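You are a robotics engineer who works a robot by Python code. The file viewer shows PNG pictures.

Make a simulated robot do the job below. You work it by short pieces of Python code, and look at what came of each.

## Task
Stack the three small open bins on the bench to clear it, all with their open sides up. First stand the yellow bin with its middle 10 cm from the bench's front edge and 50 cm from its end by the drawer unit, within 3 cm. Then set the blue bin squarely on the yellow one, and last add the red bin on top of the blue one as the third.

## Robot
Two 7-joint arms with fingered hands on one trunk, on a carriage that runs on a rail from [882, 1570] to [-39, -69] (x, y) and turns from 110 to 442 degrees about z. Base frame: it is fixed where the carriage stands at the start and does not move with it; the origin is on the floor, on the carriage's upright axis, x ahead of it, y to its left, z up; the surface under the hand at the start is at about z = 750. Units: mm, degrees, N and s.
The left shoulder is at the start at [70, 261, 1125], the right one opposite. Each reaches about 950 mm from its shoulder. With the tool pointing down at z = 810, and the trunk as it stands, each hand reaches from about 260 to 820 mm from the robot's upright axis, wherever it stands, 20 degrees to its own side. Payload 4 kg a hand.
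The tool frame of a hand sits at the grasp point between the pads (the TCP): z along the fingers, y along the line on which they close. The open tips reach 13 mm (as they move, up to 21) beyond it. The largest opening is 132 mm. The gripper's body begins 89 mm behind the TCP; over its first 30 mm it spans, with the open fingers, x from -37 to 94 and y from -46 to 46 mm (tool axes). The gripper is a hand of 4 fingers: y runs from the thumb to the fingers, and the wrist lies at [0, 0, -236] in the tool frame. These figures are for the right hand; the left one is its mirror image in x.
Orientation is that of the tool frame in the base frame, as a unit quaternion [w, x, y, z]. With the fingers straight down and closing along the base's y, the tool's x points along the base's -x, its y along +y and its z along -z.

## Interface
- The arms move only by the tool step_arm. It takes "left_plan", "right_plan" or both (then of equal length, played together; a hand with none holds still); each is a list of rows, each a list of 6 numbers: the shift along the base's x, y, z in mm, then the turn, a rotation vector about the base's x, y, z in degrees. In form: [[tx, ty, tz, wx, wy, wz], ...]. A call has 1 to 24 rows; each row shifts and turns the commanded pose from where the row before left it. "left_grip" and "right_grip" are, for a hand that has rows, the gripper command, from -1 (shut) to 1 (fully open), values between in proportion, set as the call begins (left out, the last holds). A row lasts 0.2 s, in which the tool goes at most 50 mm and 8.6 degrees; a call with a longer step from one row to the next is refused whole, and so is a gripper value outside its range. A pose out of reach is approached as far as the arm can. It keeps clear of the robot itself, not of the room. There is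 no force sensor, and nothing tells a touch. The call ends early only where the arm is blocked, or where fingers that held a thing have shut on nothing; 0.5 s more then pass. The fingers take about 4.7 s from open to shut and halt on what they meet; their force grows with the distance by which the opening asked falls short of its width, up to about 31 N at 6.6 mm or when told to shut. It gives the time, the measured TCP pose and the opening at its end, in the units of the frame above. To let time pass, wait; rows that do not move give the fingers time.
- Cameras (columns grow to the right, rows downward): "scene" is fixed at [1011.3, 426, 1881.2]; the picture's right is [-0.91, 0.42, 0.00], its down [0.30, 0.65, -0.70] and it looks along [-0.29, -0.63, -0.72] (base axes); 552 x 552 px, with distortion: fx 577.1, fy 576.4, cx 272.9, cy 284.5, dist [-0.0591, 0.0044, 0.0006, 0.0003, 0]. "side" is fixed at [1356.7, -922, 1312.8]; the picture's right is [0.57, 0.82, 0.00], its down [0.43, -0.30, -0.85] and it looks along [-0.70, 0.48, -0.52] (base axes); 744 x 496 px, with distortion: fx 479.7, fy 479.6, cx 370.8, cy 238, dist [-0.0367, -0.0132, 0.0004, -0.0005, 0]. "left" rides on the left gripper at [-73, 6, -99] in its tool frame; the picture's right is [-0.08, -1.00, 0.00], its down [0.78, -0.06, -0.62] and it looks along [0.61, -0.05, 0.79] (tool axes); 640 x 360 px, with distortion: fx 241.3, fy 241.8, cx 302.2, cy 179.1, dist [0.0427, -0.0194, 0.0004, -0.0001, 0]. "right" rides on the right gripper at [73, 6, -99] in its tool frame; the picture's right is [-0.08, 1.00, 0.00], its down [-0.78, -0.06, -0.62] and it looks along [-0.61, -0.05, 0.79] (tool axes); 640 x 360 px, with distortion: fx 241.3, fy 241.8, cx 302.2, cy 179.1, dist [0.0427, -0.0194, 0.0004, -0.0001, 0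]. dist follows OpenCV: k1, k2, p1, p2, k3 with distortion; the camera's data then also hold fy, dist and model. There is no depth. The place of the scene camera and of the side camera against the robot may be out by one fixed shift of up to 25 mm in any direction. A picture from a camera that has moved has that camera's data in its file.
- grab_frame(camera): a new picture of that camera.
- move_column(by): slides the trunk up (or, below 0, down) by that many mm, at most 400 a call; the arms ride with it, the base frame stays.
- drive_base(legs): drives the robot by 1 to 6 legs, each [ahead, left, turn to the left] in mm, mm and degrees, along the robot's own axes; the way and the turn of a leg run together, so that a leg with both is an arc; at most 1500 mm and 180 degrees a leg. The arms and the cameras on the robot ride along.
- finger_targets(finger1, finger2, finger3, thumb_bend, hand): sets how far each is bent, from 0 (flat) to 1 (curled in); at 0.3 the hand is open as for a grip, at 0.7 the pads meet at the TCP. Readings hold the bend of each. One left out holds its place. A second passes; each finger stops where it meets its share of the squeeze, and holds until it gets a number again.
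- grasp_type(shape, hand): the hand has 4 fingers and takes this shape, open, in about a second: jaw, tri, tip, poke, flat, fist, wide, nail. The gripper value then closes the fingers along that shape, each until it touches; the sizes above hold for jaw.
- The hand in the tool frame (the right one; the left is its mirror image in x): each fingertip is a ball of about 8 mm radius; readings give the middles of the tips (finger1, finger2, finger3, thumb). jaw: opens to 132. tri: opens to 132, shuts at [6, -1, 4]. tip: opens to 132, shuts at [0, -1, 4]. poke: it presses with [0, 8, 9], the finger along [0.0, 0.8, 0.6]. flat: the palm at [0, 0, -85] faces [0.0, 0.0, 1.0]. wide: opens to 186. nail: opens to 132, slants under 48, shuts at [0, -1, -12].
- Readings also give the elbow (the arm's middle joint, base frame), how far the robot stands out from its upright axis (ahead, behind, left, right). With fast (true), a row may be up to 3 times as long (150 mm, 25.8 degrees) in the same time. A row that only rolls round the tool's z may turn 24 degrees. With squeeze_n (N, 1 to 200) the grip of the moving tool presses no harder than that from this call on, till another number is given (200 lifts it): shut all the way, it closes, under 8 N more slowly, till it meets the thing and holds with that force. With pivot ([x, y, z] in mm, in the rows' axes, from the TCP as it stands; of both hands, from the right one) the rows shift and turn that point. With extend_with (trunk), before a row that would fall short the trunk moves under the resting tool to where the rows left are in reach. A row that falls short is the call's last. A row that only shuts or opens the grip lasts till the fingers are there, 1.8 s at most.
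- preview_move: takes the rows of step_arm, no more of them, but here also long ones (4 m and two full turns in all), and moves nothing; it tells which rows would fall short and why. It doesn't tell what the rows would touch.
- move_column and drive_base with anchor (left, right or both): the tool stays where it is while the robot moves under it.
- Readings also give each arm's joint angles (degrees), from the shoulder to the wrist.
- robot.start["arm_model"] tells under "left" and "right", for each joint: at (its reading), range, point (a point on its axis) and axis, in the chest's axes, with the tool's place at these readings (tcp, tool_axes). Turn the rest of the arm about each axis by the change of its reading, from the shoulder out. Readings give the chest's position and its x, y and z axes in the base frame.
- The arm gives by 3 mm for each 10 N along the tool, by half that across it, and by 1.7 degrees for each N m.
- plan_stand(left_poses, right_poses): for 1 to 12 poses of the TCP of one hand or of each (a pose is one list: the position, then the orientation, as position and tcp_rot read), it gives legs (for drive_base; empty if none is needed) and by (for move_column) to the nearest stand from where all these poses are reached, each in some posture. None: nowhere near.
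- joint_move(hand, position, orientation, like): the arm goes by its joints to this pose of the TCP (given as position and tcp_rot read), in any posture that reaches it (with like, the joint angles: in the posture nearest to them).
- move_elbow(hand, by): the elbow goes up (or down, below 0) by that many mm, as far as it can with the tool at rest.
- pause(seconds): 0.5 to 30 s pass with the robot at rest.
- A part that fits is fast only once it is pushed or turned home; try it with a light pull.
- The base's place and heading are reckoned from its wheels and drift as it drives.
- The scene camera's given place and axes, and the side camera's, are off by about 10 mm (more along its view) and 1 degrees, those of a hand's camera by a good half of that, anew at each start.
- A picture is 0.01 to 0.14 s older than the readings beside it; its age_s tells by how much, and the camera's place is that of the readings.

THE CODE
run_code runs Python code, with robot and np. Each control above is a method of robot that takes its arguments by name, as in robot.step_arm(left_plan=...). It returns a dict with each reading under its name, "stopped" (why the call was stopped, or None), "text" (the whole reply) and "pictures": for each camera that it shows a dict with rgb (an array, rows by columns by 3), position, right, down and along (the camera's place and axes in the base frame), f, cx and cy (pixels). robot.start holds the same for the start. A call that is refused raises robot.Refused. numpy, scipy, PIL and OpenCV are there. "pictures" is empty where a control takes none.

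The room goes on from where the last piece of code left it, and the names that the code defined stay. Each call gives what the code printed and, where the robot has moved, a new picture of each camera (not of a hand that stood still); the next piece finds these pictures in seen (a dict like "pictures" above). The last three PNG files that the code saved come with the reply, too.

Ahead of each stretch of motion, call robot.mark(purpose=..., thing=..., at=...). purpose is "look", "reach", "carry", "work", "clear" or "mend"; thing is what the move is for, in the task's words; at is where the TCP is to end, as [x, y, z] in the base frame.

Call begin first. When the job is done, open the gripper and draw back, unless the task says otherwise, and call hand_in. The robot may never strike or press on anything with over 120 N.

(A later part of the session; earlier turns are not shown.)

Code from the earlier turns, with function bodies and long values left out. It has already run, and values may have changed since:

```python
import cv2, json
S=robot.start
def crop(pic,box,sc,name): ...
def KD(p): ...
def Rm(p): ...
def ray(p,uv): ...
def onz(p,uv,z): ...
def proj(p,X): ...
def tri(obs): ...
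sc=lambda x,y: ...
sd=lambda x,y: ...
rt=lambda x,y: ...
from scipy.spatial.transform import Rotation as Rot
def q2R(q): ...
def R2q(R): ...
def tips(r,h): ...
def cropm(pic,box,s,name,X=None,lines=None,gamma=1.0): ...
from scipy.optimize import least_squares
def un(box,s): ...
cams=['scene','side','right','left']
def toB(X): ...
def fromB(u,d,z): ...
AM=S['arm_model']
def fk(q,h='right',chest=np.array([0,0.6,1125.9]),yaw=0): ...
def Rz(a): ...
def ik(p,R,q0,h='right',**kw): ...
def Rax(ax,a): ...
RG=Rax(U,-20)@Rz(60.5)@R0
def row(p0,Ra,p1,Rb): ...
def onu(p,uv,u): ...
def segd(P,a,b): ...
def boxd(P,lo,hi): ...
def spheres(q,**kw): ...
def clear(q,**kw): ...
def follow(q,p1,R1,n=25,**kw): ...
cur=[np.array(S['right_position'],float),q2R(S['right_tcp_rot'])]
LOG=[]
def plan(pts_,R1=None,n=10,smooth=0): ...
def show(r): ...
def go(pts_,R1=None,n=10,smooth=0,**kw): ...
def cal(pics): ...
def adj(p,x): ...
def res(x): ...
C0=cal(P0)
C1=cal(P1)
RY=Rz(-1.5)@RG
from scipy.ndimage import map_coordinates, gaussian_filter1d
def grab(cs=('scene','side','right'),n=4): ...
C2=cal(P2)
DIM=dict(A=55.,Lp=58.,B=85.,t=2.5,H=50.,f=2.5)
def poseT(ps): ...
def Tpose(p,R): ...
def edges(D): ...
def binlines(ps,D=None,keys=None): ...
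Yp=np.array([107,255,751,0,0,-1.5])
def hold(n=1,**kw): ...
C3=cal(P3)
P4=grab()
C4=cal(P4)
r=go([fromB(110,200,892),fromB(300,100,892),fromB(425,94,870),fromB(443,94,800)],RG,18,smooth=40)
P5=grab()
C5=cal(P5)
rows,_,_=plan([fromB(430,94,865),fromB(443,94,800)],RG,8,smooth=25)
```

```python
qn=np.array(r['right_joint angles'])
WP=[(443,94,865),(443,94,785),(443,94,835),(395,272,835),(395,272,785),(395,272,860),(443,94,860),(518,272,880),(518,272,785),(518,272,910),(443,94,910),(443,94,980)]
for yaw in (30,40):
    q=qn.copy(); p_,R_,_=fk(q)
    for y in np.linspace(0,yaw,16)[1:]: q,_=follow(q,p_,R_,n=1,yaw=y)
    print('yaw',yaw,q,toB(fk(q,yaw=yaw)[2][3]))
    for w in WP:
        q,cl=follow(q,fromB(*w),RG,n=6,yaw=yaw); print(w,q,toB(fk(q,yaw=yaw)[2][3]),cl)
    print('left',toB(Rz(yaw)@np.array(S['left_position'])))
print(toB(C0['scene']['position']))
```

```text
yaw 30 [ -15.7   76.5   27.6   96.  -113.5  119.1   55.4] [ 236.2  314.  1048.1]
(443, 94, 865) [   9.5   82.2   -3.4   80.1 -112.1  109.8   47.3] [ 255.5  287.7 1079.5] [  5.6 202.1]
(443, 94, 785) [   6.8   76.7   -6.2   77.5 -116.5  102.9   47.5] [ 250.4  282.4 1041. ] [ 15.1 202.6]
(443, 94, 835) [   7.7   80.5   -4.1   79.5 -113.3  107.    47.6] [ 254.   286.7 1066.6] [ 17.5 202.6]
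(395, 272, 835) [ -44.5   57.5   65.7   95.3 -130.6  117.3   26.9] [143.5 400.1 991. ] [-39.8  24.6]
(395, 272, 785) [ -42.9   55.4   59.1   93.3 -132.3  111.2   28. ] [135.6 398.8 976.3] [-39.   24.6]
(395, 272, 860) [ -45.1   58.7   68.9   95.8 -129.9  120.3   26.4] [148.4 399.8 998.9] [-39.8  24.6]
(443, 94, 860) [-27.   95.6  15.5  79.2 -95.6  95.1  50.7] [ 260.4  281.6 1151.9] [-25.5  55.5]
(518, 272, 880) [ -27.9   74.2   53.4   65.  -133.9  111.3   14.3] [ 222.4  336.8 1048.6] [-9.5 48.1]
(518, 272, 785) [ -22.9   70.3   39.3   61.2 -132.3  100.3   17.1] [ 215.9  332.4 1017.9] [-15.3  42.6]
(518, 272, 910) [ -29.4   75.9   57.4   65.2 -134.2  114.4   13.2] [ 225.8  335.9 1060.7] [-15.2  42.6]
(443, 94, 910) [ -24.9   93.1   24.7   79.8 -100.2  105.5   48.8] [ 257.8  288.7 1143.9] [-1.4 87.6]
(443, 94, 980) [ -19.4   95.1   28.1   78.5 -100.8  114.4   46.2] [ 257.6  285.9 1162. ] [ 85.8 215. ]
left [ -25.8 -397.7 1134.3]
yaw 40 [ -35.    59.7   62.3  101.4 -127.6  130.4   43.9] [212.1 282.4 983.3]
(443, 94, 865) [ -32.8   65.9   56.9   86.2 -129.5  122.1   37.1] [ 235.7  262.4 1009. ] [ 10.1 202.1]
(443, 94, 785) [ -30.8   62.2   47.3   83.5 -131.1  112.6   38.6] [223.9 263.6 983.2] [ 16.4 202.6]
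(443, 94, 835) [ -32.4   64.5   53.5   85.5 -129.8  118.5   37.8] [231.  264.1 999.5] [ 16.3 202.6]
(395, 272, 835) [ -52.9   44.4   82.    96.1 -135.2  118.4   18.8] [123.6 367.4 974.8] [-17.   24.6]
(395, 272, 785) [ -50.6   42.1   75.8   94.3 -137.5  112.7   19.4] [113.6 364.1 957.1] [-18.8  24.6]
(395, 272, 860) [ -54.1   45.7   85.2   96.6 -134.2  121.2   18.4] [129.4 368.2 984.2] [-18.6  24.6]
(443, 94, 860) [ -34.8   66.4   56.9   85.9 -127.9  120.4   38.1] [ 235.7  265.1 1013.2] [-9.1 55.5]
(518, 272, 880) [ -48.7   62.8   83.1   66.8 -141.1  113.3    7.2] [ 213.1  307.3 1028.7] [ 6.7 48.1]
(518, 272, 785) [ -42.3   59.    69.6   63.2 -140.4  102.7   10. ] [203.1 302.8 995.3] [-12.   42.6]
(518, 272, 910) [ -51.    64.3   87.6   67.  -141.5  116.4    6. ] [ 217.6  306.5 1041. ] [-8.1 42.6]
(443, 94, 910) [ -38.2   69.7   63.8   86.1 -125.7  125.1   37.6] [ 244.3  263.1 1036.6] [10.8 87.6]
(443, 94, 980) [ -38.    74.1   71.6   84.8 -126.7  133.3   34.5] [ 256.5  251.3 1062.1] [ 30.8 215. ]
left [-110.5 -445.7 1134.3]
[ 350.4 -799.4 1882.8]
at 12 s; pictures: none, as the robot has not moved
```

```python
for yaw,dz in ((12,0),(18,0),(12,-80),(18,-80)):
    q=qn.copy(); p_,R_,_=fk(q); ch=np.array([0,.6,1125.9+dz])
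    for y in np.linspace(0,dz,4)[1:]: q,_=follow(q,p_,R_,n=1,chest=np.array([0,.6,1125.9+y]))
    for y in np.linspace(0,yaw,8)[1:]: q,_=follow(q,p_,R_,n=1,yaw=y,chest=ch)
    print('yaw',yaw,dz,q,toB(fk(q,yaw=yaw,chest=ch)[2][3]))
    for w in WP:
        q,cl=follow(q,fromB(*w),RG,n=5,yaw=yaw,chest=ch); print(w,q,toB(fk(q,yaw=yaw,chest=ch)[2][3]),cl)
```

```text
yaw 12 0 [-56.  127.6  31.9  82.2 -75.1  81.7  58.6] [ 232.   282.9 1238.2]
(443, 94, 865) [-64.3 132.   33.7  64.7 -71.3  81.   46.8] [ 243.8  246.  1216. ] [150.4 202.2]
(443, 94, 785) [-74.1 133.6  34.2  61.5 -70.6  73.4  47.5] [ 252.9  228.  1175. ] [146.2 202.6]
(443, 94, 835) [-67.8 132.4  33.8  63.9 -71.2  78.1  47.2] [ 247.6  240.  1201.6] [148.8 202.6]
(395, 272, 835) [-42.5 104.4  21.2  85.  -91.5  83.1  45.4] [ 188.4  418.8 1182.8] [34.5 24.6]
(395, 272, 785) [-52.2 107.1  21.7  82.8 -89.3  74.5  46.7] [ 201.1  400.6 1176.8] [33.3 24.6]
(395, 272, 860) [-38.  103.6  21.   85.6 -92.2  87.3  44.6] [ 183.4  425.4 1185.3] [33.5 24.6]
(443, 94, 860) [-64.6 132.4  32.8  64.6 -70.7  80.1  46.7] [ 244.2  243.9 1215.3] [74.  61.3]
(518, 272, 880) [-60.5 119.3  28.8  50.9 -75.   81.   23.3] [ 230.6  327.5 1198.1] [92.5 48.1]
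(518, 272, 785) [-75.2 121.   31.   47.1 -69.9  71.1  23.7] [ 242.8  307.9 1152.6] [74.6 42.6]
(518, 272, 910) [-56.7 119.4  28.4  51.  -76.   84.2  22.5] [ 226.8  330.6 1210.3] [81.7 42.6]
(443, 94, 910) [-59.2 132.1  32.9  65.1 -70.8  85.2  45.6] [ 237.1  252.  1237.5] [109.8  92. ]
(443, 94, 980) [-52.7 132.8  33.1  63.7 -70.2  92.2  43.1] [ 226.3  257.1 1265.8] [172.6 215.8]
yaw 18 0 [-48.1 117.1  26.8  87.2 -80.1  84.5  60.5] [ 241.   292.8 1227.1]
(443, 94, 865) [-57.3 122.   29.1  70.7 -75.6  81.8  49. ] [ 253.6  253.6 1216.4] [135.6 202.2]
(443, 94, 785) [-68.4 123.8  29.9  67.6 -74.1  72.9  49.8] [ 263.9  232.1 1181.6] [148.4 202.6]
(443, 94, 835) [-61.3 122.5  29.3  69.9 -75.2  78.4  49.5] [ 257.7  246.4 1204.2] [150.2 202.6]
(395, 272, 835) [ -23.5   78.2   28.    89.7 -116.4  106.9   38.8] [ 168.4  435.  1057.9] [-4.9 24.5]
(395, 272, 785) [ -20.6   77.8   17.9   87.5 -116.4   99.6   40.5] [ 169.4  431.8 1050.6] [-26.1  24.5]
(395, 272, 860) [ -24.5   78.9   32.    90.3 -115.9  110.    38.1] [ 169.6  435.3 1064.3] [-18.4  24.6]
(443, 94, 860) [-55.2 124.8  21.9  70.8 -70.7  77.8  48.1] [ 252.1  242.2 1229. ] [33.  61.4]
(518, 272, 880) [-45.7 110.9  15.5  56.  -77.9  80.8  24.2] [ 233.6  330.6 1202.3] [91.8 48.1]
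(518, 272, 785) [-64.4 112.5  19.3  52.6 -70.5  68.9  24.7] [ 249.1  306.4 1164.9] [75.8 42.6]
(518, 272, 910) [-41.1 111.1  14.9  56.1 -79.4  84.4  23.5] [ 229.4  334.7 1212.4] [84.8 42.6]
(443, 94, 910) [-49.1 124.6  21.8  71.3 -71.2  83.5  47. ] [ 244.   252.6 1248.6] [108.1  92. ]
(443, 94, 980) [-41.9 125.6  21.8  69.9 -70.6  91.   44.5] [ 232.1  259.7 1274.8] [176.6 215.8]
yaw 12 -80 [-47.7 127.4  32.8  81.7 -73.4  90.5  56. ] [ 218.   296.  1187.9]
(443, 94, 865) [-56.2 131.9  33.9  64.7 -71.2  89.1  44.6] [ 232.3  256.5 1170.2] [118.2 202.2]
(443, 94, 785) [-64.4 132.   33.9  64.7 -71.5  81.1  46.8] [ 243.9  246.2 1135.7] [105.6 202.6]
(443, 94, 835) [-59.1 131.8  33.8  65.  -71.4  86.1  45.6] [ 236.8  253.7 1157.8] [107.8 202.6]
(395, 272, 835) [-29.6 102.9  21.2  86.  -92.8  95.5  42.6] [ 175.4  433.9 1113.3] [ 6.  24.6]
(395, 272, 785) [-36.9 103.6  20.7  85.7 -92.2  87.9  44.4] [ 182.5  426.2 1106.7] [ 5.6 24.6]
(395, 272, 860) [-26.6 103.2  21.6  85.8 -92.7  98.8  41.6] [ 173.   435.4 1118.6] [ 5.8 24.6]
(443, 94, 860) [-56.3 132.2  33.   64.8 -70.6  88.2  44.7] [ 232.6  255.  1170. ] [42.1 61.3]
(518, 272, 880) [-51.2 120.2  28.   50.  -77.1  89.4  20.7] [ 220.9  332.1 1149.7] [69.  48.1]
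(518, 272, 785) [-62.6 119.4  29.1  50.7 -74.4  79.4  23.5] [ 232.6  325.4 1111.7] [41.7 42.6]
(518, 272, 910) [-48.6 121.1  27.9  48.7 -77.5  92.4  19.2] [ 217.8  330.6 1160.9] [50.5 42.6]
(443, 94, 910) [-52.  132.9  33.4  63.3 -70.2  93.3  42.7] [ 224.8  257.4 1189.3] [85.2 92. ]
(443, 94, 980) [-47.1 135.1  33.8  58.8 -69.3 100.3  38.8] [ 213.5  253.4 1214.9] [147.2 215.8]
yaw 18 -80 [-38.9 117.1  27.9  86.7 -78.7  94.4  58.1] [ 228.7  306.3 1170.5]
(443, 94, 865) [-48.3 122.   29.4  70.6 -75.9  90.9  46.9] [ 242.3  266.1 1165.5] [ 99.2 202.2]
(443, 94, 785) [-57.5 121.9  29.4  70.6 -75.8  81.9  49. ] [ 253.6  254.  1135.8] [ 99.7 202.6]
(443, 94, 835) [-51.5 121.7  29.3  71.  -76.   87.6  47.8] [ 246.6  262.8 1154.7] [101.2 202.6]
(395, 272, 835) [  -8.1   74.6   30.8   91.5 -124.1  124.    32. ] [175.  421.6 959.5] [-55.   24.6]
(395, 272, 785) [ -10.1   70.9   28.8   91.6 -126.9  119.5   32.4] [165.7 422.2 935.1] [-55.   24.6]
(395, 272, 860) [  -6.7   76.7   31.2   91.1 -122.5  126.    31.8] [179.6 420.9 973.6] [-55.   24.6]
(443, 94, 860) [  55.8   57.5  -21.6   74.6 -140.1  132.4   34. ] [252.4 254.9 951.7] [-36.5  62.5]
(518, 272, 880) [  55.    72.4  -19.7   59.5 -141.1  120.5   11.5] [235.7 338.3 999.8] [-36.5  48.1]
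(518, 272, 785) [  40.3   71.9  -17.9   58.8 -134.1  109.2   17.2] [225.7 348.2 970.2] [-53.9  42.6]
(518, 272, 910) [  61.    71.8  -20.9   58.9 -144.8  123.8    8.8] [ 239.9  331.6 1009.9] [-48.   42.6]
(443, 94, 910) [  62.6   56.8  -22.1   73.6 -143.2  137.8   30.6] [259.4 243.3 973.2] [-31.6  92. ]
(443, 94, 980) [  74.4   55.7  -26.2   70.1 -147.4  143.6   25.4] [ 267.3  227.  1013.5] [ 28.3 215.8]
at 12 s; pictures: none, as the robot has not moved
```

```python
LIM=np.array(AM['right']['range'])
def follow(q,p1,R1,n=25,**kw):
    p0,Ra,_=fk(q,**kw); rv=Rot.from_matrix(R1@Ra.T).as_rotvec(); q=np.array(q,float); cl=[]
    for s in np.linspace(0,1,n+1)[1:]:
        pt=p0+(p1-p0)*s;Rt=Rot.from_rotvec(rv*s).as_matrix()@Ra
        for it in range(4):
            a,b,_=fk(q,**kw); e=np.r_[pt-a,300*Rot.from_matrix(Rt@b.T).as_rotvec()]
            J=np.array([np.r_[(f:=fk(q+np.eye(7)[i]*.1,**kw))[0]-a,300*Rot.from_matrix(f[1]@b.T).as_rotvec()]*10 for i in range(7)]).T
            dq=J.T@np.linalg.solve(J@J.T+.01*np.eye(6),e); qc=np.clip(q+dq,LIM[:,0],LIM[:,1]); m=abs(qc-q-dq)>1e-9
            if m.any():
                d0=(qc-q)*m; J2=J*(~m); dq=d0+J2.T@np.linalg.solve(J2@J2.T+.01*np.eye(6),e-J@d0)
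            q=np.clip(q+dq,LIM[:,0],LIM[:,1])
        cl.append(list(clear(q,**kw))+[-np.linalg.norm(fk(q,**kw)[0]-pt)])
    return q,np.min(cl,0)
for yaw,dz in ((12,0),(16,0),(20,0)):
    q=qn.copy(); p_,R_,_=fk(q); ch=np.array([0,.6,1125.9+dz])
    for y in np.linspace(0,yaw,8)[1:]: q,_=follow(q,p_,R_,n=1,yaw=y,chest=ch)
    print('yaw',yaw,dz,q,toB(fk(q,yaw=yaw,chest=ch)[2][3]))
    for w in WP:
        q,cl=follow(q,fromB(*w),RG,n=5,yaw=yaw,chest=ch); print(w,q,toB(fk(q,yaw=yaw,chest=ch)[2][3]),cl)
```

```text
yaw 12 0 [-56.  127.6  31.9  82.2 -75.1  81.7  58.6] [ 232.   282.9 1238.2]
(443, 94, 865) [-64.3 132.   33.7  64.7 -71.3  81.   46.8] [ 243.8  246.  1216. ] [150.4 202.2  -0. ]
(443, 94, 785) [-66.  146.8   2.6  64.7 -41.9  58.6  38.6] [ 240.4  166.  1224.4] [160.5 202.6  -0. ]
(443, 94, 835) [-59.5 146.6   1.4  67.1 -42.6  62.5  38.1] [ 230.9  176.1 1257.2] [228.7 202.6  -0. ]
(395, 272, 835) [-37.6 131.4 -17.1  86.8 -57.9  53.3  37.1] [ 199.   312.6 1297.4] [94.  24.6 -0. ]
(395, 272, 785) [-46.3 130.3 -13.7  84.6 -58.3  48.7  38.9] [ 217.3  301.3 1266.3] [69.4 24.6 -0. ]
(395, 272, 860) [-33.7 132.1 -18.4  87.5 -57.5  55.7  36.1] [ 189.3  317.9 1311.3] [76.8 24.6 -0. ]
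(443, 94, 860) [-56.5 146.4   1.3  67.7 -43.2  64.8  37.8] [ 225.8  182.1 1271.4] [137.3  61.3  -0. ]
(518, 272, 880) [-53.6 131.2  -4.9  53.8 -46.3  68.   17.2] [ 230.1  280.7 1245.2] [133.3  48.1  -0. ]
(518, 272, 785) [-66.  133.   -7.6  52.  -36.7  57.   16.6] [ 246.3  257.1 1199.7] [72.4 37.9 -9.2]
(518, 272, 910) [-49.8 134.9 -12.6  54.9 -39.6  67.9  14.1] [ 223.2  269.2 1268.9] [86.1 38.9 -0. ]
(443, 94, 910) [-50.9 147.    0.1  68.3 -42.8  69.1  36.3] [ 213.4  189.6 1298.7] [171.8  92.   -0. ]
(443, 94, 980) [-44.6 147.    1.2  66.6 -43.9  77.   34.5] [ 197.9  202.8 1326.6] [262.3 215.8  -0. ]
yaw 16 0 [-51.1 120.8  28.6  85.6 -78.2  83.3  60. ] [ 238.4  289.  1232.4]
(443, 94, 865) [-59.9 125.4  30.7  68.8 -74.   81.3  48.3] [ 250.7  250.9 1217.3] [141.6 202.2  -0. ]
(443, 94, 785) [-66.  132.2  18.2  66.5 -62.7  66.6  46.7] [ 258.   208.1 1203.4] [154.7 202.6  -0. ]
(443, 94, 835) [-58.9 131.4  17.   68.8 -63.5  71.4  46.4] [ 250.3  221.4 1230.9] [183.2 202.6  -0. ]
(395, 272, 835) [-19.5 108.3 -10.5  87.4 -84.8  74.9  45. ] [ 192.5  397.3 1220.8] [64.3 24.6 -0. ]
(395, 272, 785) [-32.7 106.4  -2.6  85.2 -86.4  70.   46.6] [ 205.4  387.3 1196.5] [49.3 24.6 -0. ]
(395, 272, 860) [-14.4 109.3 -12.9  88.1 -84.   77.5  44. ] [ 185.9  401.7 1231.2] [51.  24.6 -0. ]
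(443, 94, 860) [-56.8 129.4  20.6  69.2 -66.8  75.9  46.8] [ 247.8  234.6 1235.3] [89.7 61.3 -0. ]
(518, 272, 880) [-49.7 115.5  14.6  54.7 -72.4  78.4  23.5] [ 233.2  323.4 1211.1] [102.4  48.1  -0. ]
(518, 272, 785) [-66.  117.7  15.3  51.5 -63.9  66.6  23.4] [ 249.2  297.6 1171.7] [75.3 42.6 -0. ]
(518, 272, 910) [-44.6 117.1  10.2  55.  -70.7  80.2  22.3] [ 228.5  322.9 1228.8] [87.5 42.6 -0. ]
(443, 94, 910) [-49.9 130.7  17.1  69.9 -64.5  79.6  45. ] [ 237.2  238.9 1263.8] [128.9  92.   -0. ]
(443, 94, 980) [-43.  131.7  16.8  68.5 -63.8  86.8  42.4] [ 223.6  246.7 1291.8] [198.3 215.8  -0. ]
yaw 20 0 [-44.6 113.3  24.9  88.7 -82.2  86.2  61. ] [ 243.2  297.2 1219.4]
(443, 94, 865) [-54.4 118.5  27.3  72.4 -77.4  82.5  49.6] [ 256.   256.6 1214.2] [128.  202.2  -0. ]
(443, 94, 785) [-66.  120.6  28.   69.4 -75.3  72.8  50.4] [ 266.6  233.3 1182.8] [148.6 202.6  -0. ]
(443, 94, 835) [-58.4 119.2  27.2  71.6 -76.6  78.7  50. ] [ 260.1  248.6 1203.8] [149.7 202.6  -0. ]
(395, 272, 835) [ -27.4   72.8   37.3   91.1 -121.5  111.2   35.9] [ 162.9  428.7 1032.7] [-23.3  24.6  -0. ]
(395, 272, 785) [ -25.8   71.5   29.7   89.1 -122.5  104.7   37.2] [ 160.1  426.9 1020.7] [-48.2  24.6  -0. ]
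(395, 272, 860) [ -27.9   73.8   40.6   91.7 -120.8  114.2   35.3] [ 165.5  428.7 1040. ] [-40.3  24.6  -0. ]
(443, 94, 860) [-53.1 120.5  22.4  72.4 -74.2  79.6  49.1] [ 255.4  248.8 1222.6] [17.4 61.3 -0. ]
(518, 272, 880) [-40.4 106.1  15.4  57.2 -83.6  83.5  24.7] [ 233.4  337.3 1191.1] [80.4 48.1 -0. ]
(518, 272, 785) [-61.1 108.4  19.1  53.8 -74.4  70.2  25.3] [ 249.1  310.7 1161.5] [75.  42.6 -0. ]
(518, 272, 910) [-35.4 106.3  14.8  57.3 -85.4  87.5  23.9] [ 229.6  341.4 1199.6] [77.5 42.6 -0. ]
(443, 94, 910) [-46.7 120.2  22.4  72.9 -74.8  85.6  48. ] [ 247.9  259.5 1240.1] [94.6 92.  -0. ]
(443, 94, 980) [-39.4 121.3  22.4  71.5 -74.4  93.3  45.6] [ 237.   266.3 1264.9] [165.  215.8  -0. ]
at 12 s; pictures: none, as the robot has not moved
```

```python
R5=r
robot.mark(purpose='carry',thing='yellow bin',at=list(map(float,fromB(443,94,785))))
r=robot.drive_base(legs=[[0,0,15]],anchor='right'); LOG.append(r)
cur[0],cur[1]=np.array(r['right_position']),q2R(r['right_tcp_rot'])
def yawof(r): a=r['chest axes'][0]; return np.degrees(np.arctan2(a[1],a[0]))
def show(r):
    q=r['right_joint angles']
    print('stopped',r['stopped'],'t',r['time'],'tcpB',toB(r['right_position']),'cmdB',toB(cur[0]),'rot err',np.degrees(Rot.from_matrix(q2R(r['right_tcp_rot'])@cur[1].T).as_rotvec()))
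    print('open',r['right_opening'],r['right_bend'],r['right_fingertips'])
    print('q',q,'elbow',toB(r['right_elbow']),'chest',r['chest position'],'clear',np.array(clear(q,chest=np.array(r['chest position']),yaw=yawof(r))))
    for l in r['text'].split('\n'):
        if 'reach' in l or 'block' in l or 'short' in l: print('!!',l)
print(r['text']); show(r)
rows,_,_=plan([fromB(430,94,865),fromB(443,94,785)],RG,8,smooth=25)
print(robot.preview_move(right_plan=rows)['text'])
P6=grab(); C6=cal(P6); R6=r
```

```text
time: 15.2
left_position: [548.5, 106.9, 1133.2]
left_tcp_rot: [0.0, -0.131, 0.991, -0.001]
left_opening: 131.5
left_shape: jaw
left_bend: [0.3, 0.3, 0.3, 0.3]
left_fingertips: [[-22.8, 73.8, 4.9], [-0.3, 74.0, 5.3], [23.0, 74.0, 5.1], [-0.4, -76.0, 3.7]]
left_joint angles: [109.8, 1.7, -80.7, 55.8, -78.5, 108.9, -32.4]
left_elbow: [341.4, 343.1, 1259.5]
right_position: [609.6, -382.5, 877.2]
right_tcp_rot: [-0.152, -0.495, 0.851, -0.089]
right_opening: 0.0
right_shape: jaw
right_bend: [0.71, 0.71, 0.71, 0.69]
right_fingertips: [[22.8, 5.1, 4.8], [0.2, 5.4, 4.6], [-23.1, 5.2, 4.8], [-0.1, -8.7, 3.4]]
right_joint angles: [-52.7, 123.1, 29.2, 84.5, -77.0, 82.9, 59.5]
right_elbow: [400.2, -478.9, 1233.6]
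trunk travel left (down, up): [-603.0, 337.0]
robot x, y, heading: [-0.6, 0.6, 15.0]
stands out: [1496.0, 289.0, 1521.0, 642.0]
chest position: [0.1, 0.2, 1126.1]
chest axes: [[0.9653, 0.2611, 0.0001], [-0.2611, 0.9653, 0.0003], [0.0, -0.0003, 1.0]]
stopped None t 15.2 tcpB [376.4  95.5 877.2] cmdB [376.4  95.5 877.2] rot err [0. 0. 0.]
open 0.0 [0.71, 0.71, 0.71, 0.69] [[22.8, 5.1, 4.8], [0.2, 5.4, 4.6], [-23.1, 5.2, 4.8], [-0.1, -8.7, 3.4]]
q [-52.7, 123.1, 29.2, 84.5, -77.0, 82.9, 59.5] elbow [ 241.7  282.5 1233.6] chest [0.1, 0.2, 1126.1] clear [144.9 201.5]
every row is in reach
right fingertips at the last pose, as now bent (base frame): [[652.0, -431.0, 788.0], [663.0, -412.0, 781.0], [674.0, -394.0, 773.0], [676.0, -419.0, 782.0]]
at 15 s; pictures: scene, left, side
```

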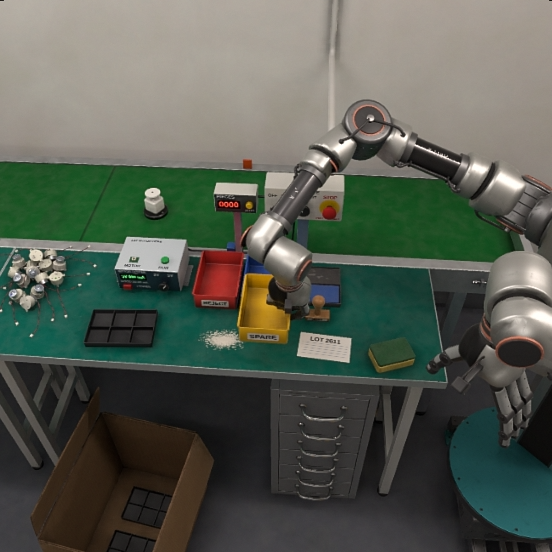

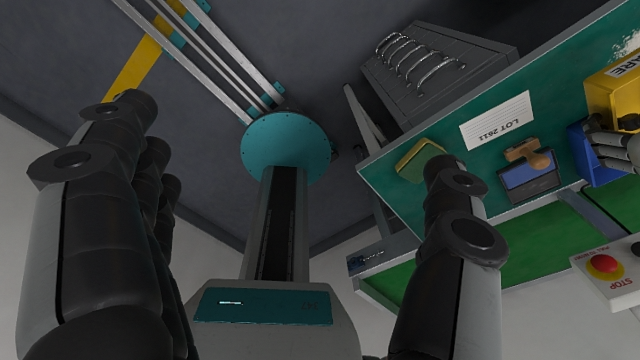

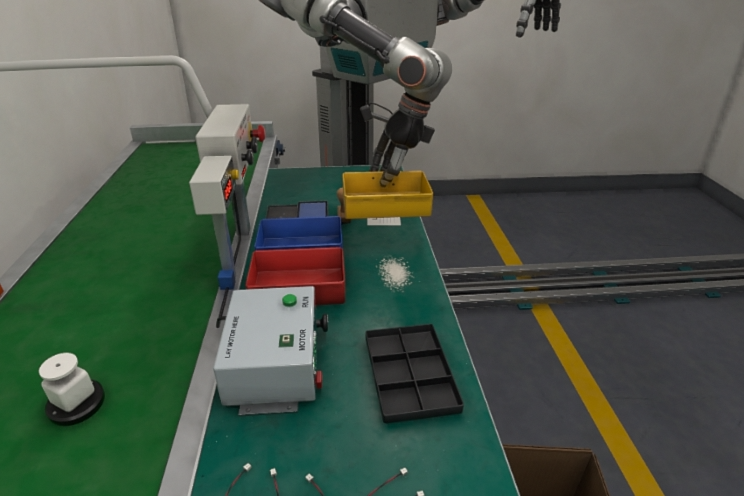

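```python
DIM.update(t=2.,f=2.)
def score(rgb,col):
    a=np.asarray(rgb,float); R_,G_,B_=a[...,0],a[...,1],a[...,2]; s=R_+G_+B_+30
    if col=='Y': return np.minimum((np.minimum(R_,G_*1.3)-B_),3*(R_-0.9*G_))/s>0.12
    if col=='B': return (B_-np.maximum(R_,G_))/s>0.08
    if col=='R': return (R_-1.45*np.maximum(G_,B_))/s>0.08
def samples(pic,ps,D,keys=None):
    p,R=poseT(ps); cam=R.T@(pic['position']-p); A,Lp,B,H=D['A'],D['Lp'],D['B'],D['H']; rc=4.
    E={k:v for k,v in edges(D).items() if k[:3] in('lip','out','bot')}
    for s,n in((-1,'n'),(1,'f')): E['lil_'+n]=E['lip_'+n]-[0,0,3]
    ring=np.array([[sx*(A-rc+rc*np.cos(a)),sy*(B-rc+rc*np.sin(a))] for sx in(-1,1) for sy in(-1,1) for a in np.linspace(0,np.pi/2,5)])
    for sx in(-1,1):
        for sy in(-1,1):
            c=np.array([sx*(A-rc),sy*(B-rc)]); v=c-cam[:2]; nn=np.array([-v[1],v[0]])/np.linalg.norm(v)
            if nn@[sx,sy]<0: nn=-nn
            E['v%d%d'%(sx,sy)]=np.array([[*(c+rc*nn),5],[*(c+rc*nn),H-10]])
    if keys is not None: return E
    V=[np.vstack([np.c_[ring,np.zeros(len(ring))],np.c_[ring,np.full(len(ring),H)]]),np.array([[sx*Lp,sy*(B-4),z] for sx in(-1,1) for sy in(-1,1) for z in(H,H-3)])]
    pin=dict(pic); pin['dist']=np.zeros(5)
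    Hs=[cv2.convexHull(proj(pin,v@R.T+p).astype(np.float32)) for v in V]; out=[]
    cen=proj(pin,np.array([0,0,H/2])@R.T+p)[0]; h,w=pic['rgb'].shape[:2]
    for k,(a,b) in E.items():
        n=int(np.linalg.norm(b-a)/4)
        for t in np.linspace(0,1,n):
            X=(a+(b-a)*t)@R.T+p; u0=proj(pin,X)[0]
            if not(-20<u0[0]<w+20 and -20<u0[1]<h+20): continue
            if max(cv2.pointPolygonTest(Hh,tuple(map(float,u0)),True) for Hh in Hs)>0.15: continue
            uv=proj(pic,np.array([X,X+R@(b-a)*.01])); tt=uv[1]-uv[0]; nn=np.array([-tt[1],tt[0]])/np.linalg.norm(tt)
            if nn@(u0-cen)<0: nn=-nn
            if 4<uv[0,0]<w-5 and 4<uv[0,1]<h-5: out.append((k,t,uv[0],nn))
    return out
def measure(pic,ps,D,col,w):
    img=np.asarray(pic['rgb'],float); M=[]; s=np.arange(-w-3,w+3.01,.25)
    for k,t,uv,nn in samples(pic,ps,D):
        xy=uv+s[:,None]*nn; pr=np.stack([map_coordinates(img[...,c],[xy[:,1],xy[:,0]],order=1,mode='nearest') for c in range(3)],1)
        m=score(pr,col); g=np.linalg.norm(gaussian_filter1d(pr,2.5,axis=0,order=1),axis=1)
        c=[i for i in range(11,len(s)-11) if g[i]>=g[i-1] and g[i]>g[i+1] and m[i-9] and not m[i+10] and g[i]>1.2]
        if not c: continue
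        i=max(c,key=lambda i:g[i]); o=s[i]+.25*.5*(g[i-1]-g[i+1])/(g[i-1]-2*g[i]+g[i+1])
        M.append((k,t,uv+o*nn,nn))
    return M
def eres(pic,ps,D,M):
    if not M: return np.zeros(0)
    E=samples(pic,ps,D,keys=True); p,R=poseT(ps)
    X=np.array([E[k][0]+(E[k][1]-E[k][0])*t for k,t,_,_ in M])@R.T+p
    return ((proj(pic,X)-np.array([m[2] for m in M]))*np.array([m[3] for m in M])).sum(1)
def fit(pics,ps,col,free=(0,1,2,3,4,5),dims=(),ws=(5,3,2),verb=True,skip=()):
    ps=np.array(ps,float); D=dict(DIM); free=list(free)
    for w in ws:
        Ms=[[m for m in measure(p,ps,D,col,w*(2 if p['f']<300 else 1)) if m[0] not in skip] for p in pics]
        def unp(x):
            q=ps.copy(); q[free]=x[:len(free)]; D2=dict(D); D2.update(zip(dims,x[len(free):])); return q,D2
        f=lambda x:np.concatenate([eres(p,*unp(x),M) for p,M in zip(pics,Ms)])
        s=least_squares(f,np.r_[ps[free],[D[k] for k in dims]],loss='soft_l1',f_scale=.4); ps,D=unp(s.x)
    if verb:
        print(col,'pose',np.round(ps,2).tolist(),{k:round(D[k],1) for k in dims})
        if verb==2:
          for p,M in zip(pics,Ms):
            e=eres(p,ps,D,M); ks=np.array([m[0] for m in M]); print('   ',{str(k):(int((ks==k).sum()),round(float(np.median(e[ks==k])),2)) for k in sorted(set(ks))})
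    return ps
Y0=fit([C0[c] for c in cams],[175,233,751,0,0,0],'Y',free=(0,1,2,5),dims=('A','Lp','B','H'),verb=2)
Y1=fit([C1['right'],C1['side'],C2['right'],C1['left']],Yp,'Y',free=(0,1,2,5),dims=('Lp','B','H'),verb=2)
Y5=fit([C5['scene'],C5['side']],[433,96,842,0,0,0],'Y',dims=('A','Lp','B','H'),verb=2)
Y5=fit([C5['scene'],C5['side']],Y5,'Y',verb=2)
Y6=fit([C6['scene'],C6['side']],Y5,'Y',verb=2)
fit([C6['scene'],C6['side'],C6['right']],Y5,'Y',verb=2)
for C,ps in ((C2,Yp),(C3,Yp),(C4,Yp+[3,-6,59,0,0,0]),(C5,Y5),(C6,Y5)): fit([C['right']],ps,'Y',verb=2)
```

```text
Y pose [174.88, 233.27, 753.09, 0.0, 0.0, 0.11] {'A': np.float64(55.0), 'Lp': np.float64(58.3), 'B': np.float64(85.8), 'H': np.float64(48.4)}
    {'bot_F': (15, -0.33), 'bot_f': (39, 0.13), 'lil_f': (8, -0.47), 'lip_f': (8, -0.59), 'lip_n': (28, 0.18), 'out_B': (23, 0.36), 'v-11': (8, 0.26), 'v1-1': (3, -0.38)}
    {'bot_B': (1, 0.29), 'bot_F': (1, 0.55), 'bot_f': (35, 0.05), 'lip_n': (39, -0.1), 'out_B': (23, 0.33), 'out_F': (23, -0.08), 'v1-1': (8, 0.94), 'v11': (8, 0.48)}
    {'lil_n': (31, -0.01), 'lip_f': (39, 0.05), 'lip_n': (31, -0.07), 'out_B': (21, -0.19), 'out_F': (23, -0.06)}
    {'bot_F': (16, -0.12), 'bot_f': (4, -0.31), 'lil_f': (39, 0.03), 'lip_f': (39, 0.04), 'lip_n': (5, 0.02), 'out_B': (16, -1.39), 'v-11': (8, 0.06), 'v11': (8, -0.23)}
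Y pose [106.14, 255.59, 753.19, 0.0, 0.0, -1.68] {'Lp': np.float64(59.8), 'B': np.float64(86.3), 'H': np.float64(46.2)}
    {'lip_f': (23, -0.3), 'lip_n': (12, 2.46), 'out_F': (20, 0.35)}
    {'bot_F': (23, 0.4), 'bot_f': (35, -0.11), 'lip_n': (36, 0.65), 'out_B': (24, -0.3), 'out_F': (24, -0.3), 'v-11': (7, -0.32), 'v1-1': (7, 0.96), 'v11': (7, 0.53)}
    {'lil_n': (34, -0.13), 'lip_f': (21, 0.06), 'out_F': (14, -1.87)}
    {'bot_F': (12, 0.81), 'bot_f': (9, 0.78), 'lil_f': (10, 1.04), 'lip_f': (7, 0.93), 'lip_n': (20, -0.54), 'v-11': (7, -0.21)}
Y pose [434.45, 98.91, 846.64, -0.68, -0.98, 0.55] {'A': np.float64(55.5), 'Lp': np.float64(58.6), 'B': np.float64(84.8), 'H': np.float64(48.3)}
    {'bot_F': (24, -0.37), 'bot_n': (9, -0.17), 'lil_n': (12, 0.14), 'lip_f': (36, -0.05), 'lip_n': (11, 0.19), 'out_B': (18, 0.11), 'v-11': (3, -0.27), 'v11': (8, -0.37)}
    {'bot_B': (8, -1.24), 'bot_f': (38, 0.15), 'lip_n': (39, -0.23), 'out_B': (2, -0.35), 'out_F': (24, 0.06), 'v-1-1': (6, 0.27), 'v11': (8, 0.63)}
Y pose [435.19, 99.03, 846.1, -0.58, -1.51, 0.85] {}
    {'bot_F': (24, -0.24), 'bot_n': (6, -0.55), 'lil_f': (36, -0.2), 'lil_n': (12, -0.09), 'lip_f': (37, -0.06), 'lip_n': (12, -0.1), 'out_B': (17, 0.52), 'v-11': (8, -0.45), 'v11': (8, -0.15)}
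    {'bot_B': (6, 0.29), 'bot_f': (38, 0.21), 'lip_n': (38, -0.15), 'out_B': (2, -0.05), 'out_F': (24, 0.54), 'v-1-1': (5, 0.57), 'v11': (8, 0.71)}
Y pose [435.09, 98.54, 845.45, -1.26, -1.54, 0.82] {}
    {'bot_F': (24, -0.09), 'bot_n': (6, -0.56), 'lil_f': (37, -0.16), 'lil_n': (13, -0.15), 'lip_f': (38, -0.04), 'lip_n': (12, -0.11), 'out_B': (16, 0.58), 'v-11': (8, -0.45), 'v11': (8, -0.16)}
    {'bot_B': (4, -1.0), 'bot_f': (38, 0.2), 'lip_n': (37, -0.16), 'out_B': (1, 0.39), 'out_F': (24, 0.44), 'v-1-1': (5, 0.7), 'v11': (8, 0.67)}
Y pose [431.28, 97.15, 845.04, -0.33, -0.03, -0.0] {}
    {'bot_F': (24, 0.14), 'bot_n': (9, 0.72), 'lil_n': (13, 0.64), 'lip_f': (38, -1.23), 'lip_n': (11, 0.51), 'out_B': (15, -0.19), 'v-11': (3, 0.45), 'v11': (8, -0.78)}
    {'bot_B': (2, -0.14), 'bot_f': (38, 0.16), 'lip_n': (34, 0.64), 'out_B': (2, -0.26), 'out_F': (24, 0.46), 'v-1-1': (6, -0.14), 'v11': (8, 0.62)}
    {'lil_n': (26, -0.32), 'lip_f': (22, 0.35), 'out_F': (12, -1.04)}
Y pose [104.22, 256.46, 752.18, -0.02, -0.03, -1.83] {}
    {'lil_n': (34, -0.03), 'lip_f': (21, 0.0), 'out_F': (14, -0.01)}
Y pose [104.83, 256.09, 752.77, -0.04, 0.51, -1.76] {}
    {'lil_n': (27, -0.09), 'lip_f': (26, 0.0), 'out_F': (12, -0.01)}
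Y pose [108.72, 248.83, 813.51, -0.37, 0.13, -1.19] {}
    {'lil_n': (25, -0.07), 'lip_f': (21, 0.03), 'out_F': (12, -0.02)}
Y pose [433.3, 96.53, 844.78, -0.33, -0.68, 0.21] {}
    {'lil_n': (24, -0.06), 'lip_f': (22, 0.01), 'out_F': (12, 0.01)}
Y pose [431.46, 95.65, 844.85, -0.62, -0.42, 0.13] {}
    {'lil_n': (23, -0.09), 'lip_f': (21, -0.01), 'out_F': (12, 0.04)}
at 15 s; pictures: none, as the robot has not moved
```

```python
def gop(pts_,R1=None,n=10,smooth=0,**kw):
    rows,_,_=plan(pts_,R1,n,smooth); t=robot.preview_move(right_plan=rows)['text']
    if not t.startswith('every row'): print(t); return None
    return go(pts_,R1,n,smooth,**kw)
r=gop([fromB(432,94,862),fromB(443,94,820),fromB(443,94,784)],RG,11,smooth=25)
P7=grab(); C7=cal(P7)
Y7=fit([C7['scene'],C7['side']],[499,96,752,0,0,0],'Y',verb=2); fit([C7['right']],[499,95,752,0,0,0],'Y',verb=2)
```

```text
stopped None t 17.9 tcpB [442.5  94.  784.2] cmdB [443.  94. 784.] rot err [ 0.3 -0.  -0.3]
open 0.0 [0.71, 0.71, 0.71, 0.69] [[22.8, 5.1, 4.8], [0.2, 5.4, 4.6], [-23.1, 5.2, 4.8], [-0.1, -8.7, 3.4]]
q [-66.6, 133.7, 18.3, 66.0, -61.5, 66.5, 46.4] elbow [ 257.9  205.7 1203.8] chest [0.1, 0.2, 1126.2] clear [181.6 204.4]
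Y pose [499.64, 95.34, 753.47, 0.27, -1.4, 0.07] {}
    {'bot_F': (7, -0.03), 'bot_n': (19, -0.2), 'lil_n': (10, -0.09), 'lip_f': (36, -0.24), 'lip_n': (9, -0.19), 'out_B': (9, 0.69), 'v-11': (1, -0.28), 'v11': (8, -0.32)}
    {'bot_B': (23, -0.02), 'bot_f': (39, 0.21), 'lip_n': (34, 0.06), 'out_B': (2, -0.43), 'out_F': (24, 0.2), 'v-1-1': (8, 0.11), 'v1-1': (1, 0.56), 'v11': (8, 0.52)}
Y pose [496.56, 93.1, 751.77, -0.09, -0.44, 0.19] {}
    {'lil_n': (28, -0.02), 'lip_f': (21, -0.02), 'out_F': (12, -0.02)}
at 18 s; pictures: scene, right, side
```

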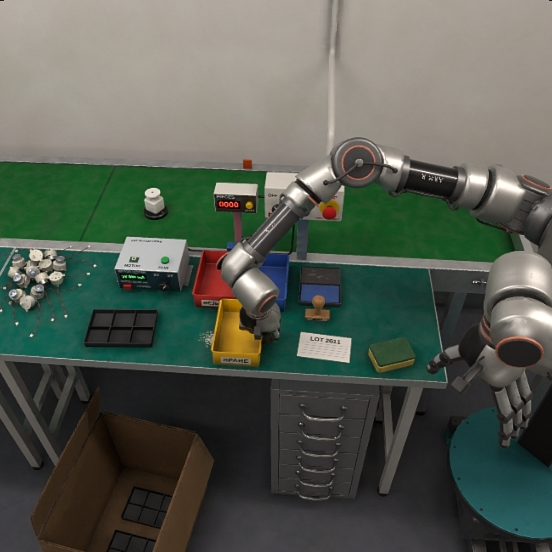

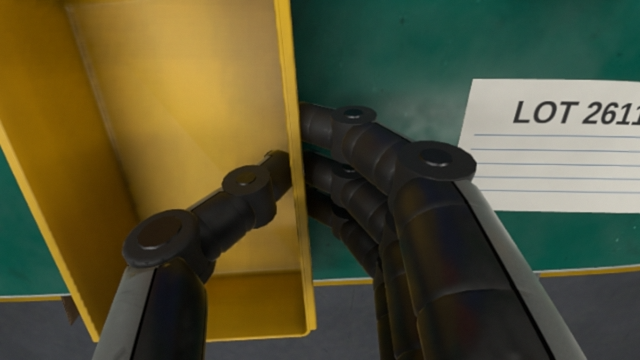

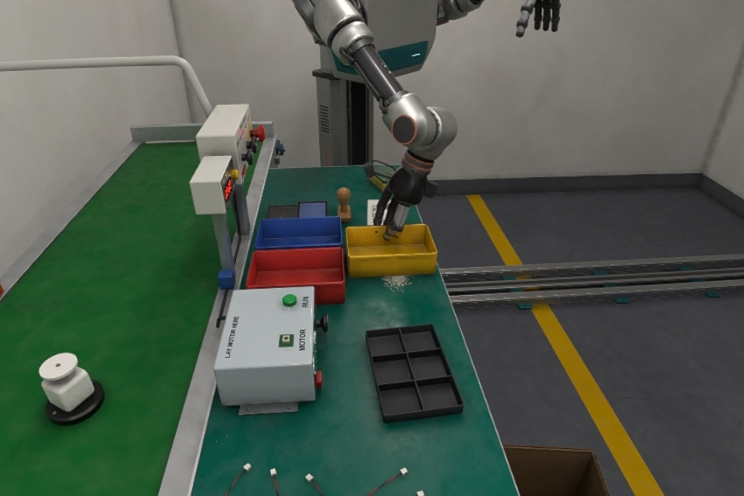

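```python
robot.mark(purpose='clear',thing='yellow bin',at=list(map(float,fromB(443,94,835))))
r=hold(1,right_grip=-0.55)
P8=grab(); C8=cal(P8)
Y8=fit([C8['scene'],C8['side']],[499,96,752,0,0,0],'Y',verb=2); fit([C8['right']],[499,95,752,0,0,0],'Y',verb=2)
B0=fit([C0['scene'],C0['side'],C0['right'],C0['left']],[450,274,752,0,0,0],'B',free=(0,1,5),verb=2)
B8=fit([C8['scene'],C8['side']],[450,274,752,0,0,0],'B',free=(0,1,5),verb=2)
Rd0=fit([C0['scene'],C0['side'],C0['right']],[572,274,752,0,0,0],'R',free=(0,1,5),verb=2)
q=np.array(r['right_joint angles'])
for w in WP[2:]:
    q,cl=follow(q,fromB(*w),RG,n=5,yaw=15.1); print(w,q,toB(fk(q,yaw=15.1)[2][3]),cl)
```

```text
stopped None t 19.2 tcpB [442.3  93.7 784.7] cmdB [443.  94. 784.] rot err [ 0.2 -0.  -0.2]
open 29.8 [0.61, 0.61, 0.61, 0.61] [[23.2, 23.2, 5.3], [-0.2, 23.7, 5.3], [-22.8, 23.0, 5.5], [0.2, -24.1, 3.0]]
q [-66.5, 133.6, 18.3, 66.1, -61.6, 66.5, 46.5] elbow [ 257.9  205.7 1203.8] chest [0.1, 0.6, 1126.2] clear [181.6 204.2]
Y pose [499.47, 95.97, 752.47, 0.13, -1.05, -0.46] {}
    {'bot_F': (8, -0.35), 'bot_n': (22, -0.03), 'lil_n': (13, -0.04), 'lip_f': (37, -0.14), 'out_B': (9, 0.75), 'v11': (8, -0.12)}
    {'bot_B': (18, -0.08), 'bot_f': (39, 0.2), 'lip_n': (34, 0.03), 'out_B': (3, -0.57), 'out_F': (24, 0.14), 'v-1-1': (8, -0.2), 'v11': (8, 0.15)}
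Y pose [496.14, 93.33, 750.61, 0.05, -0.0, -0.36] {}
    {'lil_n': (33, 0.02), 'lip_f': (18, -0.03), 'out_F': (14, 0.01)}
B pose [449.42, 274.82, 752.0, 0.0, 0.0, 0.14] {}
    {'bot_F': (7, -0.37), 'bot_n': (10, -0.33), 'lil_n': (39, -0.26), 'lip_f': (39, -0.08), 'lip_n': (39, -0.29), 'out_B': (24, -0.06), 'v-11': (2, -0.57), 'v11': (8, -0.31)}
    {'lip_n': (25, 0.18), 'out_B': (24, 0.3), 'out_F': (24, 1.03)}
    {'bot_n': (32, 0.26), 'lip_f': (39, -0.01), 'out_B': (24, -0.08), 'out_F': (24, 0.87), 'v-1-1': (8, 0.88), 'v-11': (8, -0.08)}
    {'bot_F': (17, -0.33), 'bot_n': (36, -0.07), 'lil_n': (2, 0.35), 'out_B': (6, 0.21), 'v-1-1': (6, -0.2)}
B pose [449.02, 274.53, 752.0, 0.0, 0.0, 0.35] {}
    {'bot_F': (2, 1.21), 'bot_n': (10, -0.16), 'lil_n': (39, -0.05), 'lip_n': (39, -0.08), 'out_B': (13, 0.06), 'v-11': (2, 0.36)}
    {'lip_n': (25, 0.39), 'out_B': (24, 0.12), 'out_F': (24, 1.2)}
R pose [574.06, 274.82, 752.0, 0.0, 0.0, -0.5] {}
    {'bot_F': (7, -0.32), 'bot_n': (38, 0.01), 'lil_n': (5, -0.0), 'lip_f': (39, -0.18), 'out_B': (24, 0.89), 'v-1-1': (6, 0.39), 'v11': (8, -0.16)}
    {'bot_F': (4, -0.2), 'bot_f': (12, 0.5), 'lip_n': (39, 0.45), 'out_B': (24, 0.43), 'out_F': (24, 1.09), 'v-11': (1, 0.92), 'v1-1': (1, 1.78), 'v11': (8, -0.14)}
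    {'lip_f': (39, 1.65), 'out_B': (24, 0.37), 'out_F': (24, 0.76), 'v-1-1': (1, 4.34), 'v-11': (1, 0.4)}
(443, 94, 835) [-59.8 133.   17.2  68.  -62.4  71.1  45.9] [ 248.5  219.6 1231.1] [183.9 202.5  -0. ]
(395, 272, 835) [-24.2 110.2  -7.4  87.  -83.   73.4  44.8] [ 193.4  393.1 1227.1] [69.9 24.6 -0. ]
(395, 272, 785) [-36.8 109.3  -1.   84.8 -83.7  67.8  46.4] [ 207.5  380.3 1205.5] [57.4 24.6 -0. ]
(395, 272, 860) [-19.1 110.9  -9.5  87.6 -82.5  76.2  43.9] [ 186.6  398.4 1236.8] [59.1 24.6 -0. ]
(443, 94, 860) [-57.4 131.5  19.7  68.4 -64.9  75.1  46.1] [ 245.5  230.7 1238.2] [99.2 61.3 -0. ]
(518, 272, 880) [-51.3 117.6  13.9  54.2 -69.9  77.4  23. ] [ 232.9  319.9 1214.5] [107.2  48.1  -0. ]
(518, 272, 785) [-66.  121.   10.4  51.2 -58.2  64.6  22.2] [ 249.5  289.1 1177.9] [74.8 42.6 -0. ]
(518, 272, 910) [-45.4 121.1   4.8  54.8 -64.   77.1  21.1] [ 227.7  312.5 1240.3] [87.1 42.6 -0. ]
(443, 94, 910) [-49.6 135.   11.8  69.5 -58.8  76.3  43.1] [ 231.6  226.1 1276.3] [145.5  92.   -0. ]
(443, 94, 980) [-42.7 136.   11.3  68.1 -58.1  83.4  40.5] [ 216.5  234.4 1305.2] [217.1 215.8  -0. ]
at 19 s; pictures: scene, right, side
```

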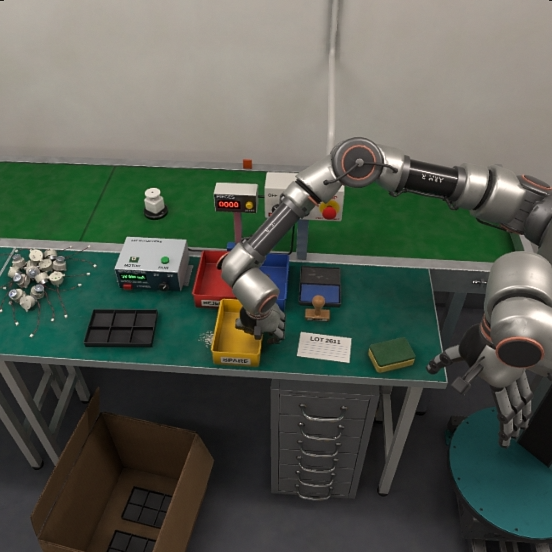

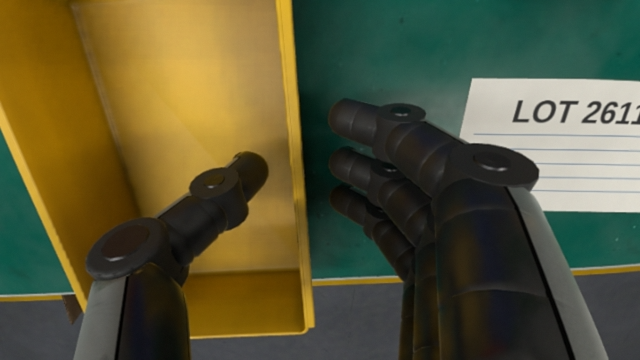

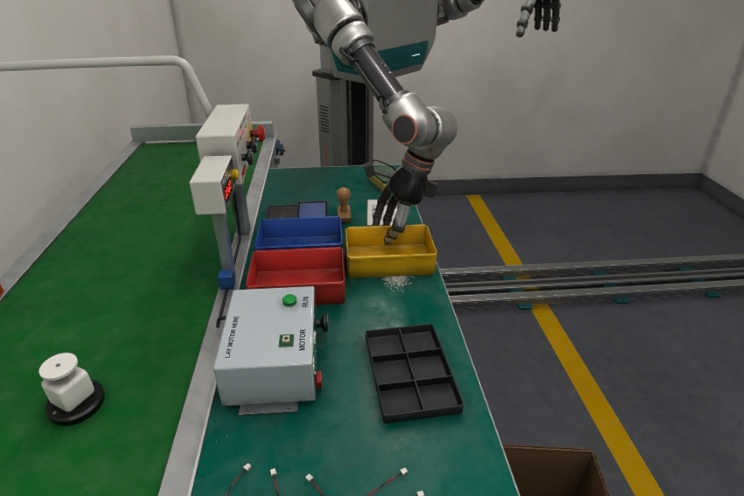

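```python
R8=r
robot.mark(purpose='reach',thing='blue bin',at=list(map(float,fromB(393,272,786))))
r=gop([fromB(443,94,842),fromB(400,240,842),fromB(394,266,828)],RG,13,smooth=18)
P9=grab(); C9=cal(P9); R9=r
Y9=fit([C9['scene'],C9['side']],Y8,'Y',verb=2)
B9=fit([C9['right']],[447,272,751,0,0,0],'B',free=(0,1,2,5),verb=2)
cropm(C9['right'],(0,0,640,360),2,'a.png',lines=binlines(B9)+binlines([496.1,93.3,750.6,0,0,-.4]),gamma=.6)
```

```text
stopped None t 22.3 tcpB [393.2 265.3 829.2] cmdB [394. 266. 828.] rot err [ 0.2 -0.  -0.2]
open 30.5 [0.61, 0.61, 0.61, 0.61] [[23.2, 23.2, 5.3], [-0.2, 23.7, 5.3], [-22.8, 23.0, 5.5], [0.2, -24.1, 3.0]]
q [-27.0, 111.6, -6.7, 87.1, -81.4, 71.4, 45.7] elbow [ 198.6  382.7 1233.4] chest [0.0, -0.4, 1125.9] clear [76.  30.4]
Y pose [499.37, 95.79, 752.49, 0.42, -0.82, -0.62] {}
    {'bot_F': (8, -0.32), 'bot_n': (39, 0.03), 'lil_n': (8, -0.0), 'lip_f': (38, -0.14), 'lip_n': (9, -0.1), 'out_B': (24, 0.52), 'v-1-1': (2, 0.03), 'v11': (8, -0.04)}
    {'bot_B': (18, -0.12), 'bot_f': (39, 0.22), 'lip_n': (39, 0.02), 'out_B': (5, -0.5), 'out_F': (24, 0.15), 'v-1-1': (8, -0.25), 'v11': (8, 0.13)}
B pose [449.23, 272.56, 751.24, 0.0, 0.0, -0.02] {}
    {'lil_n': (36, 0.08), 'lip_f': (15, 0.04), 'lip_n': (36, 0.01), 'out_F': (19, -0.06)}
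at 22 s; pictures: scene, right, side, a.png
```

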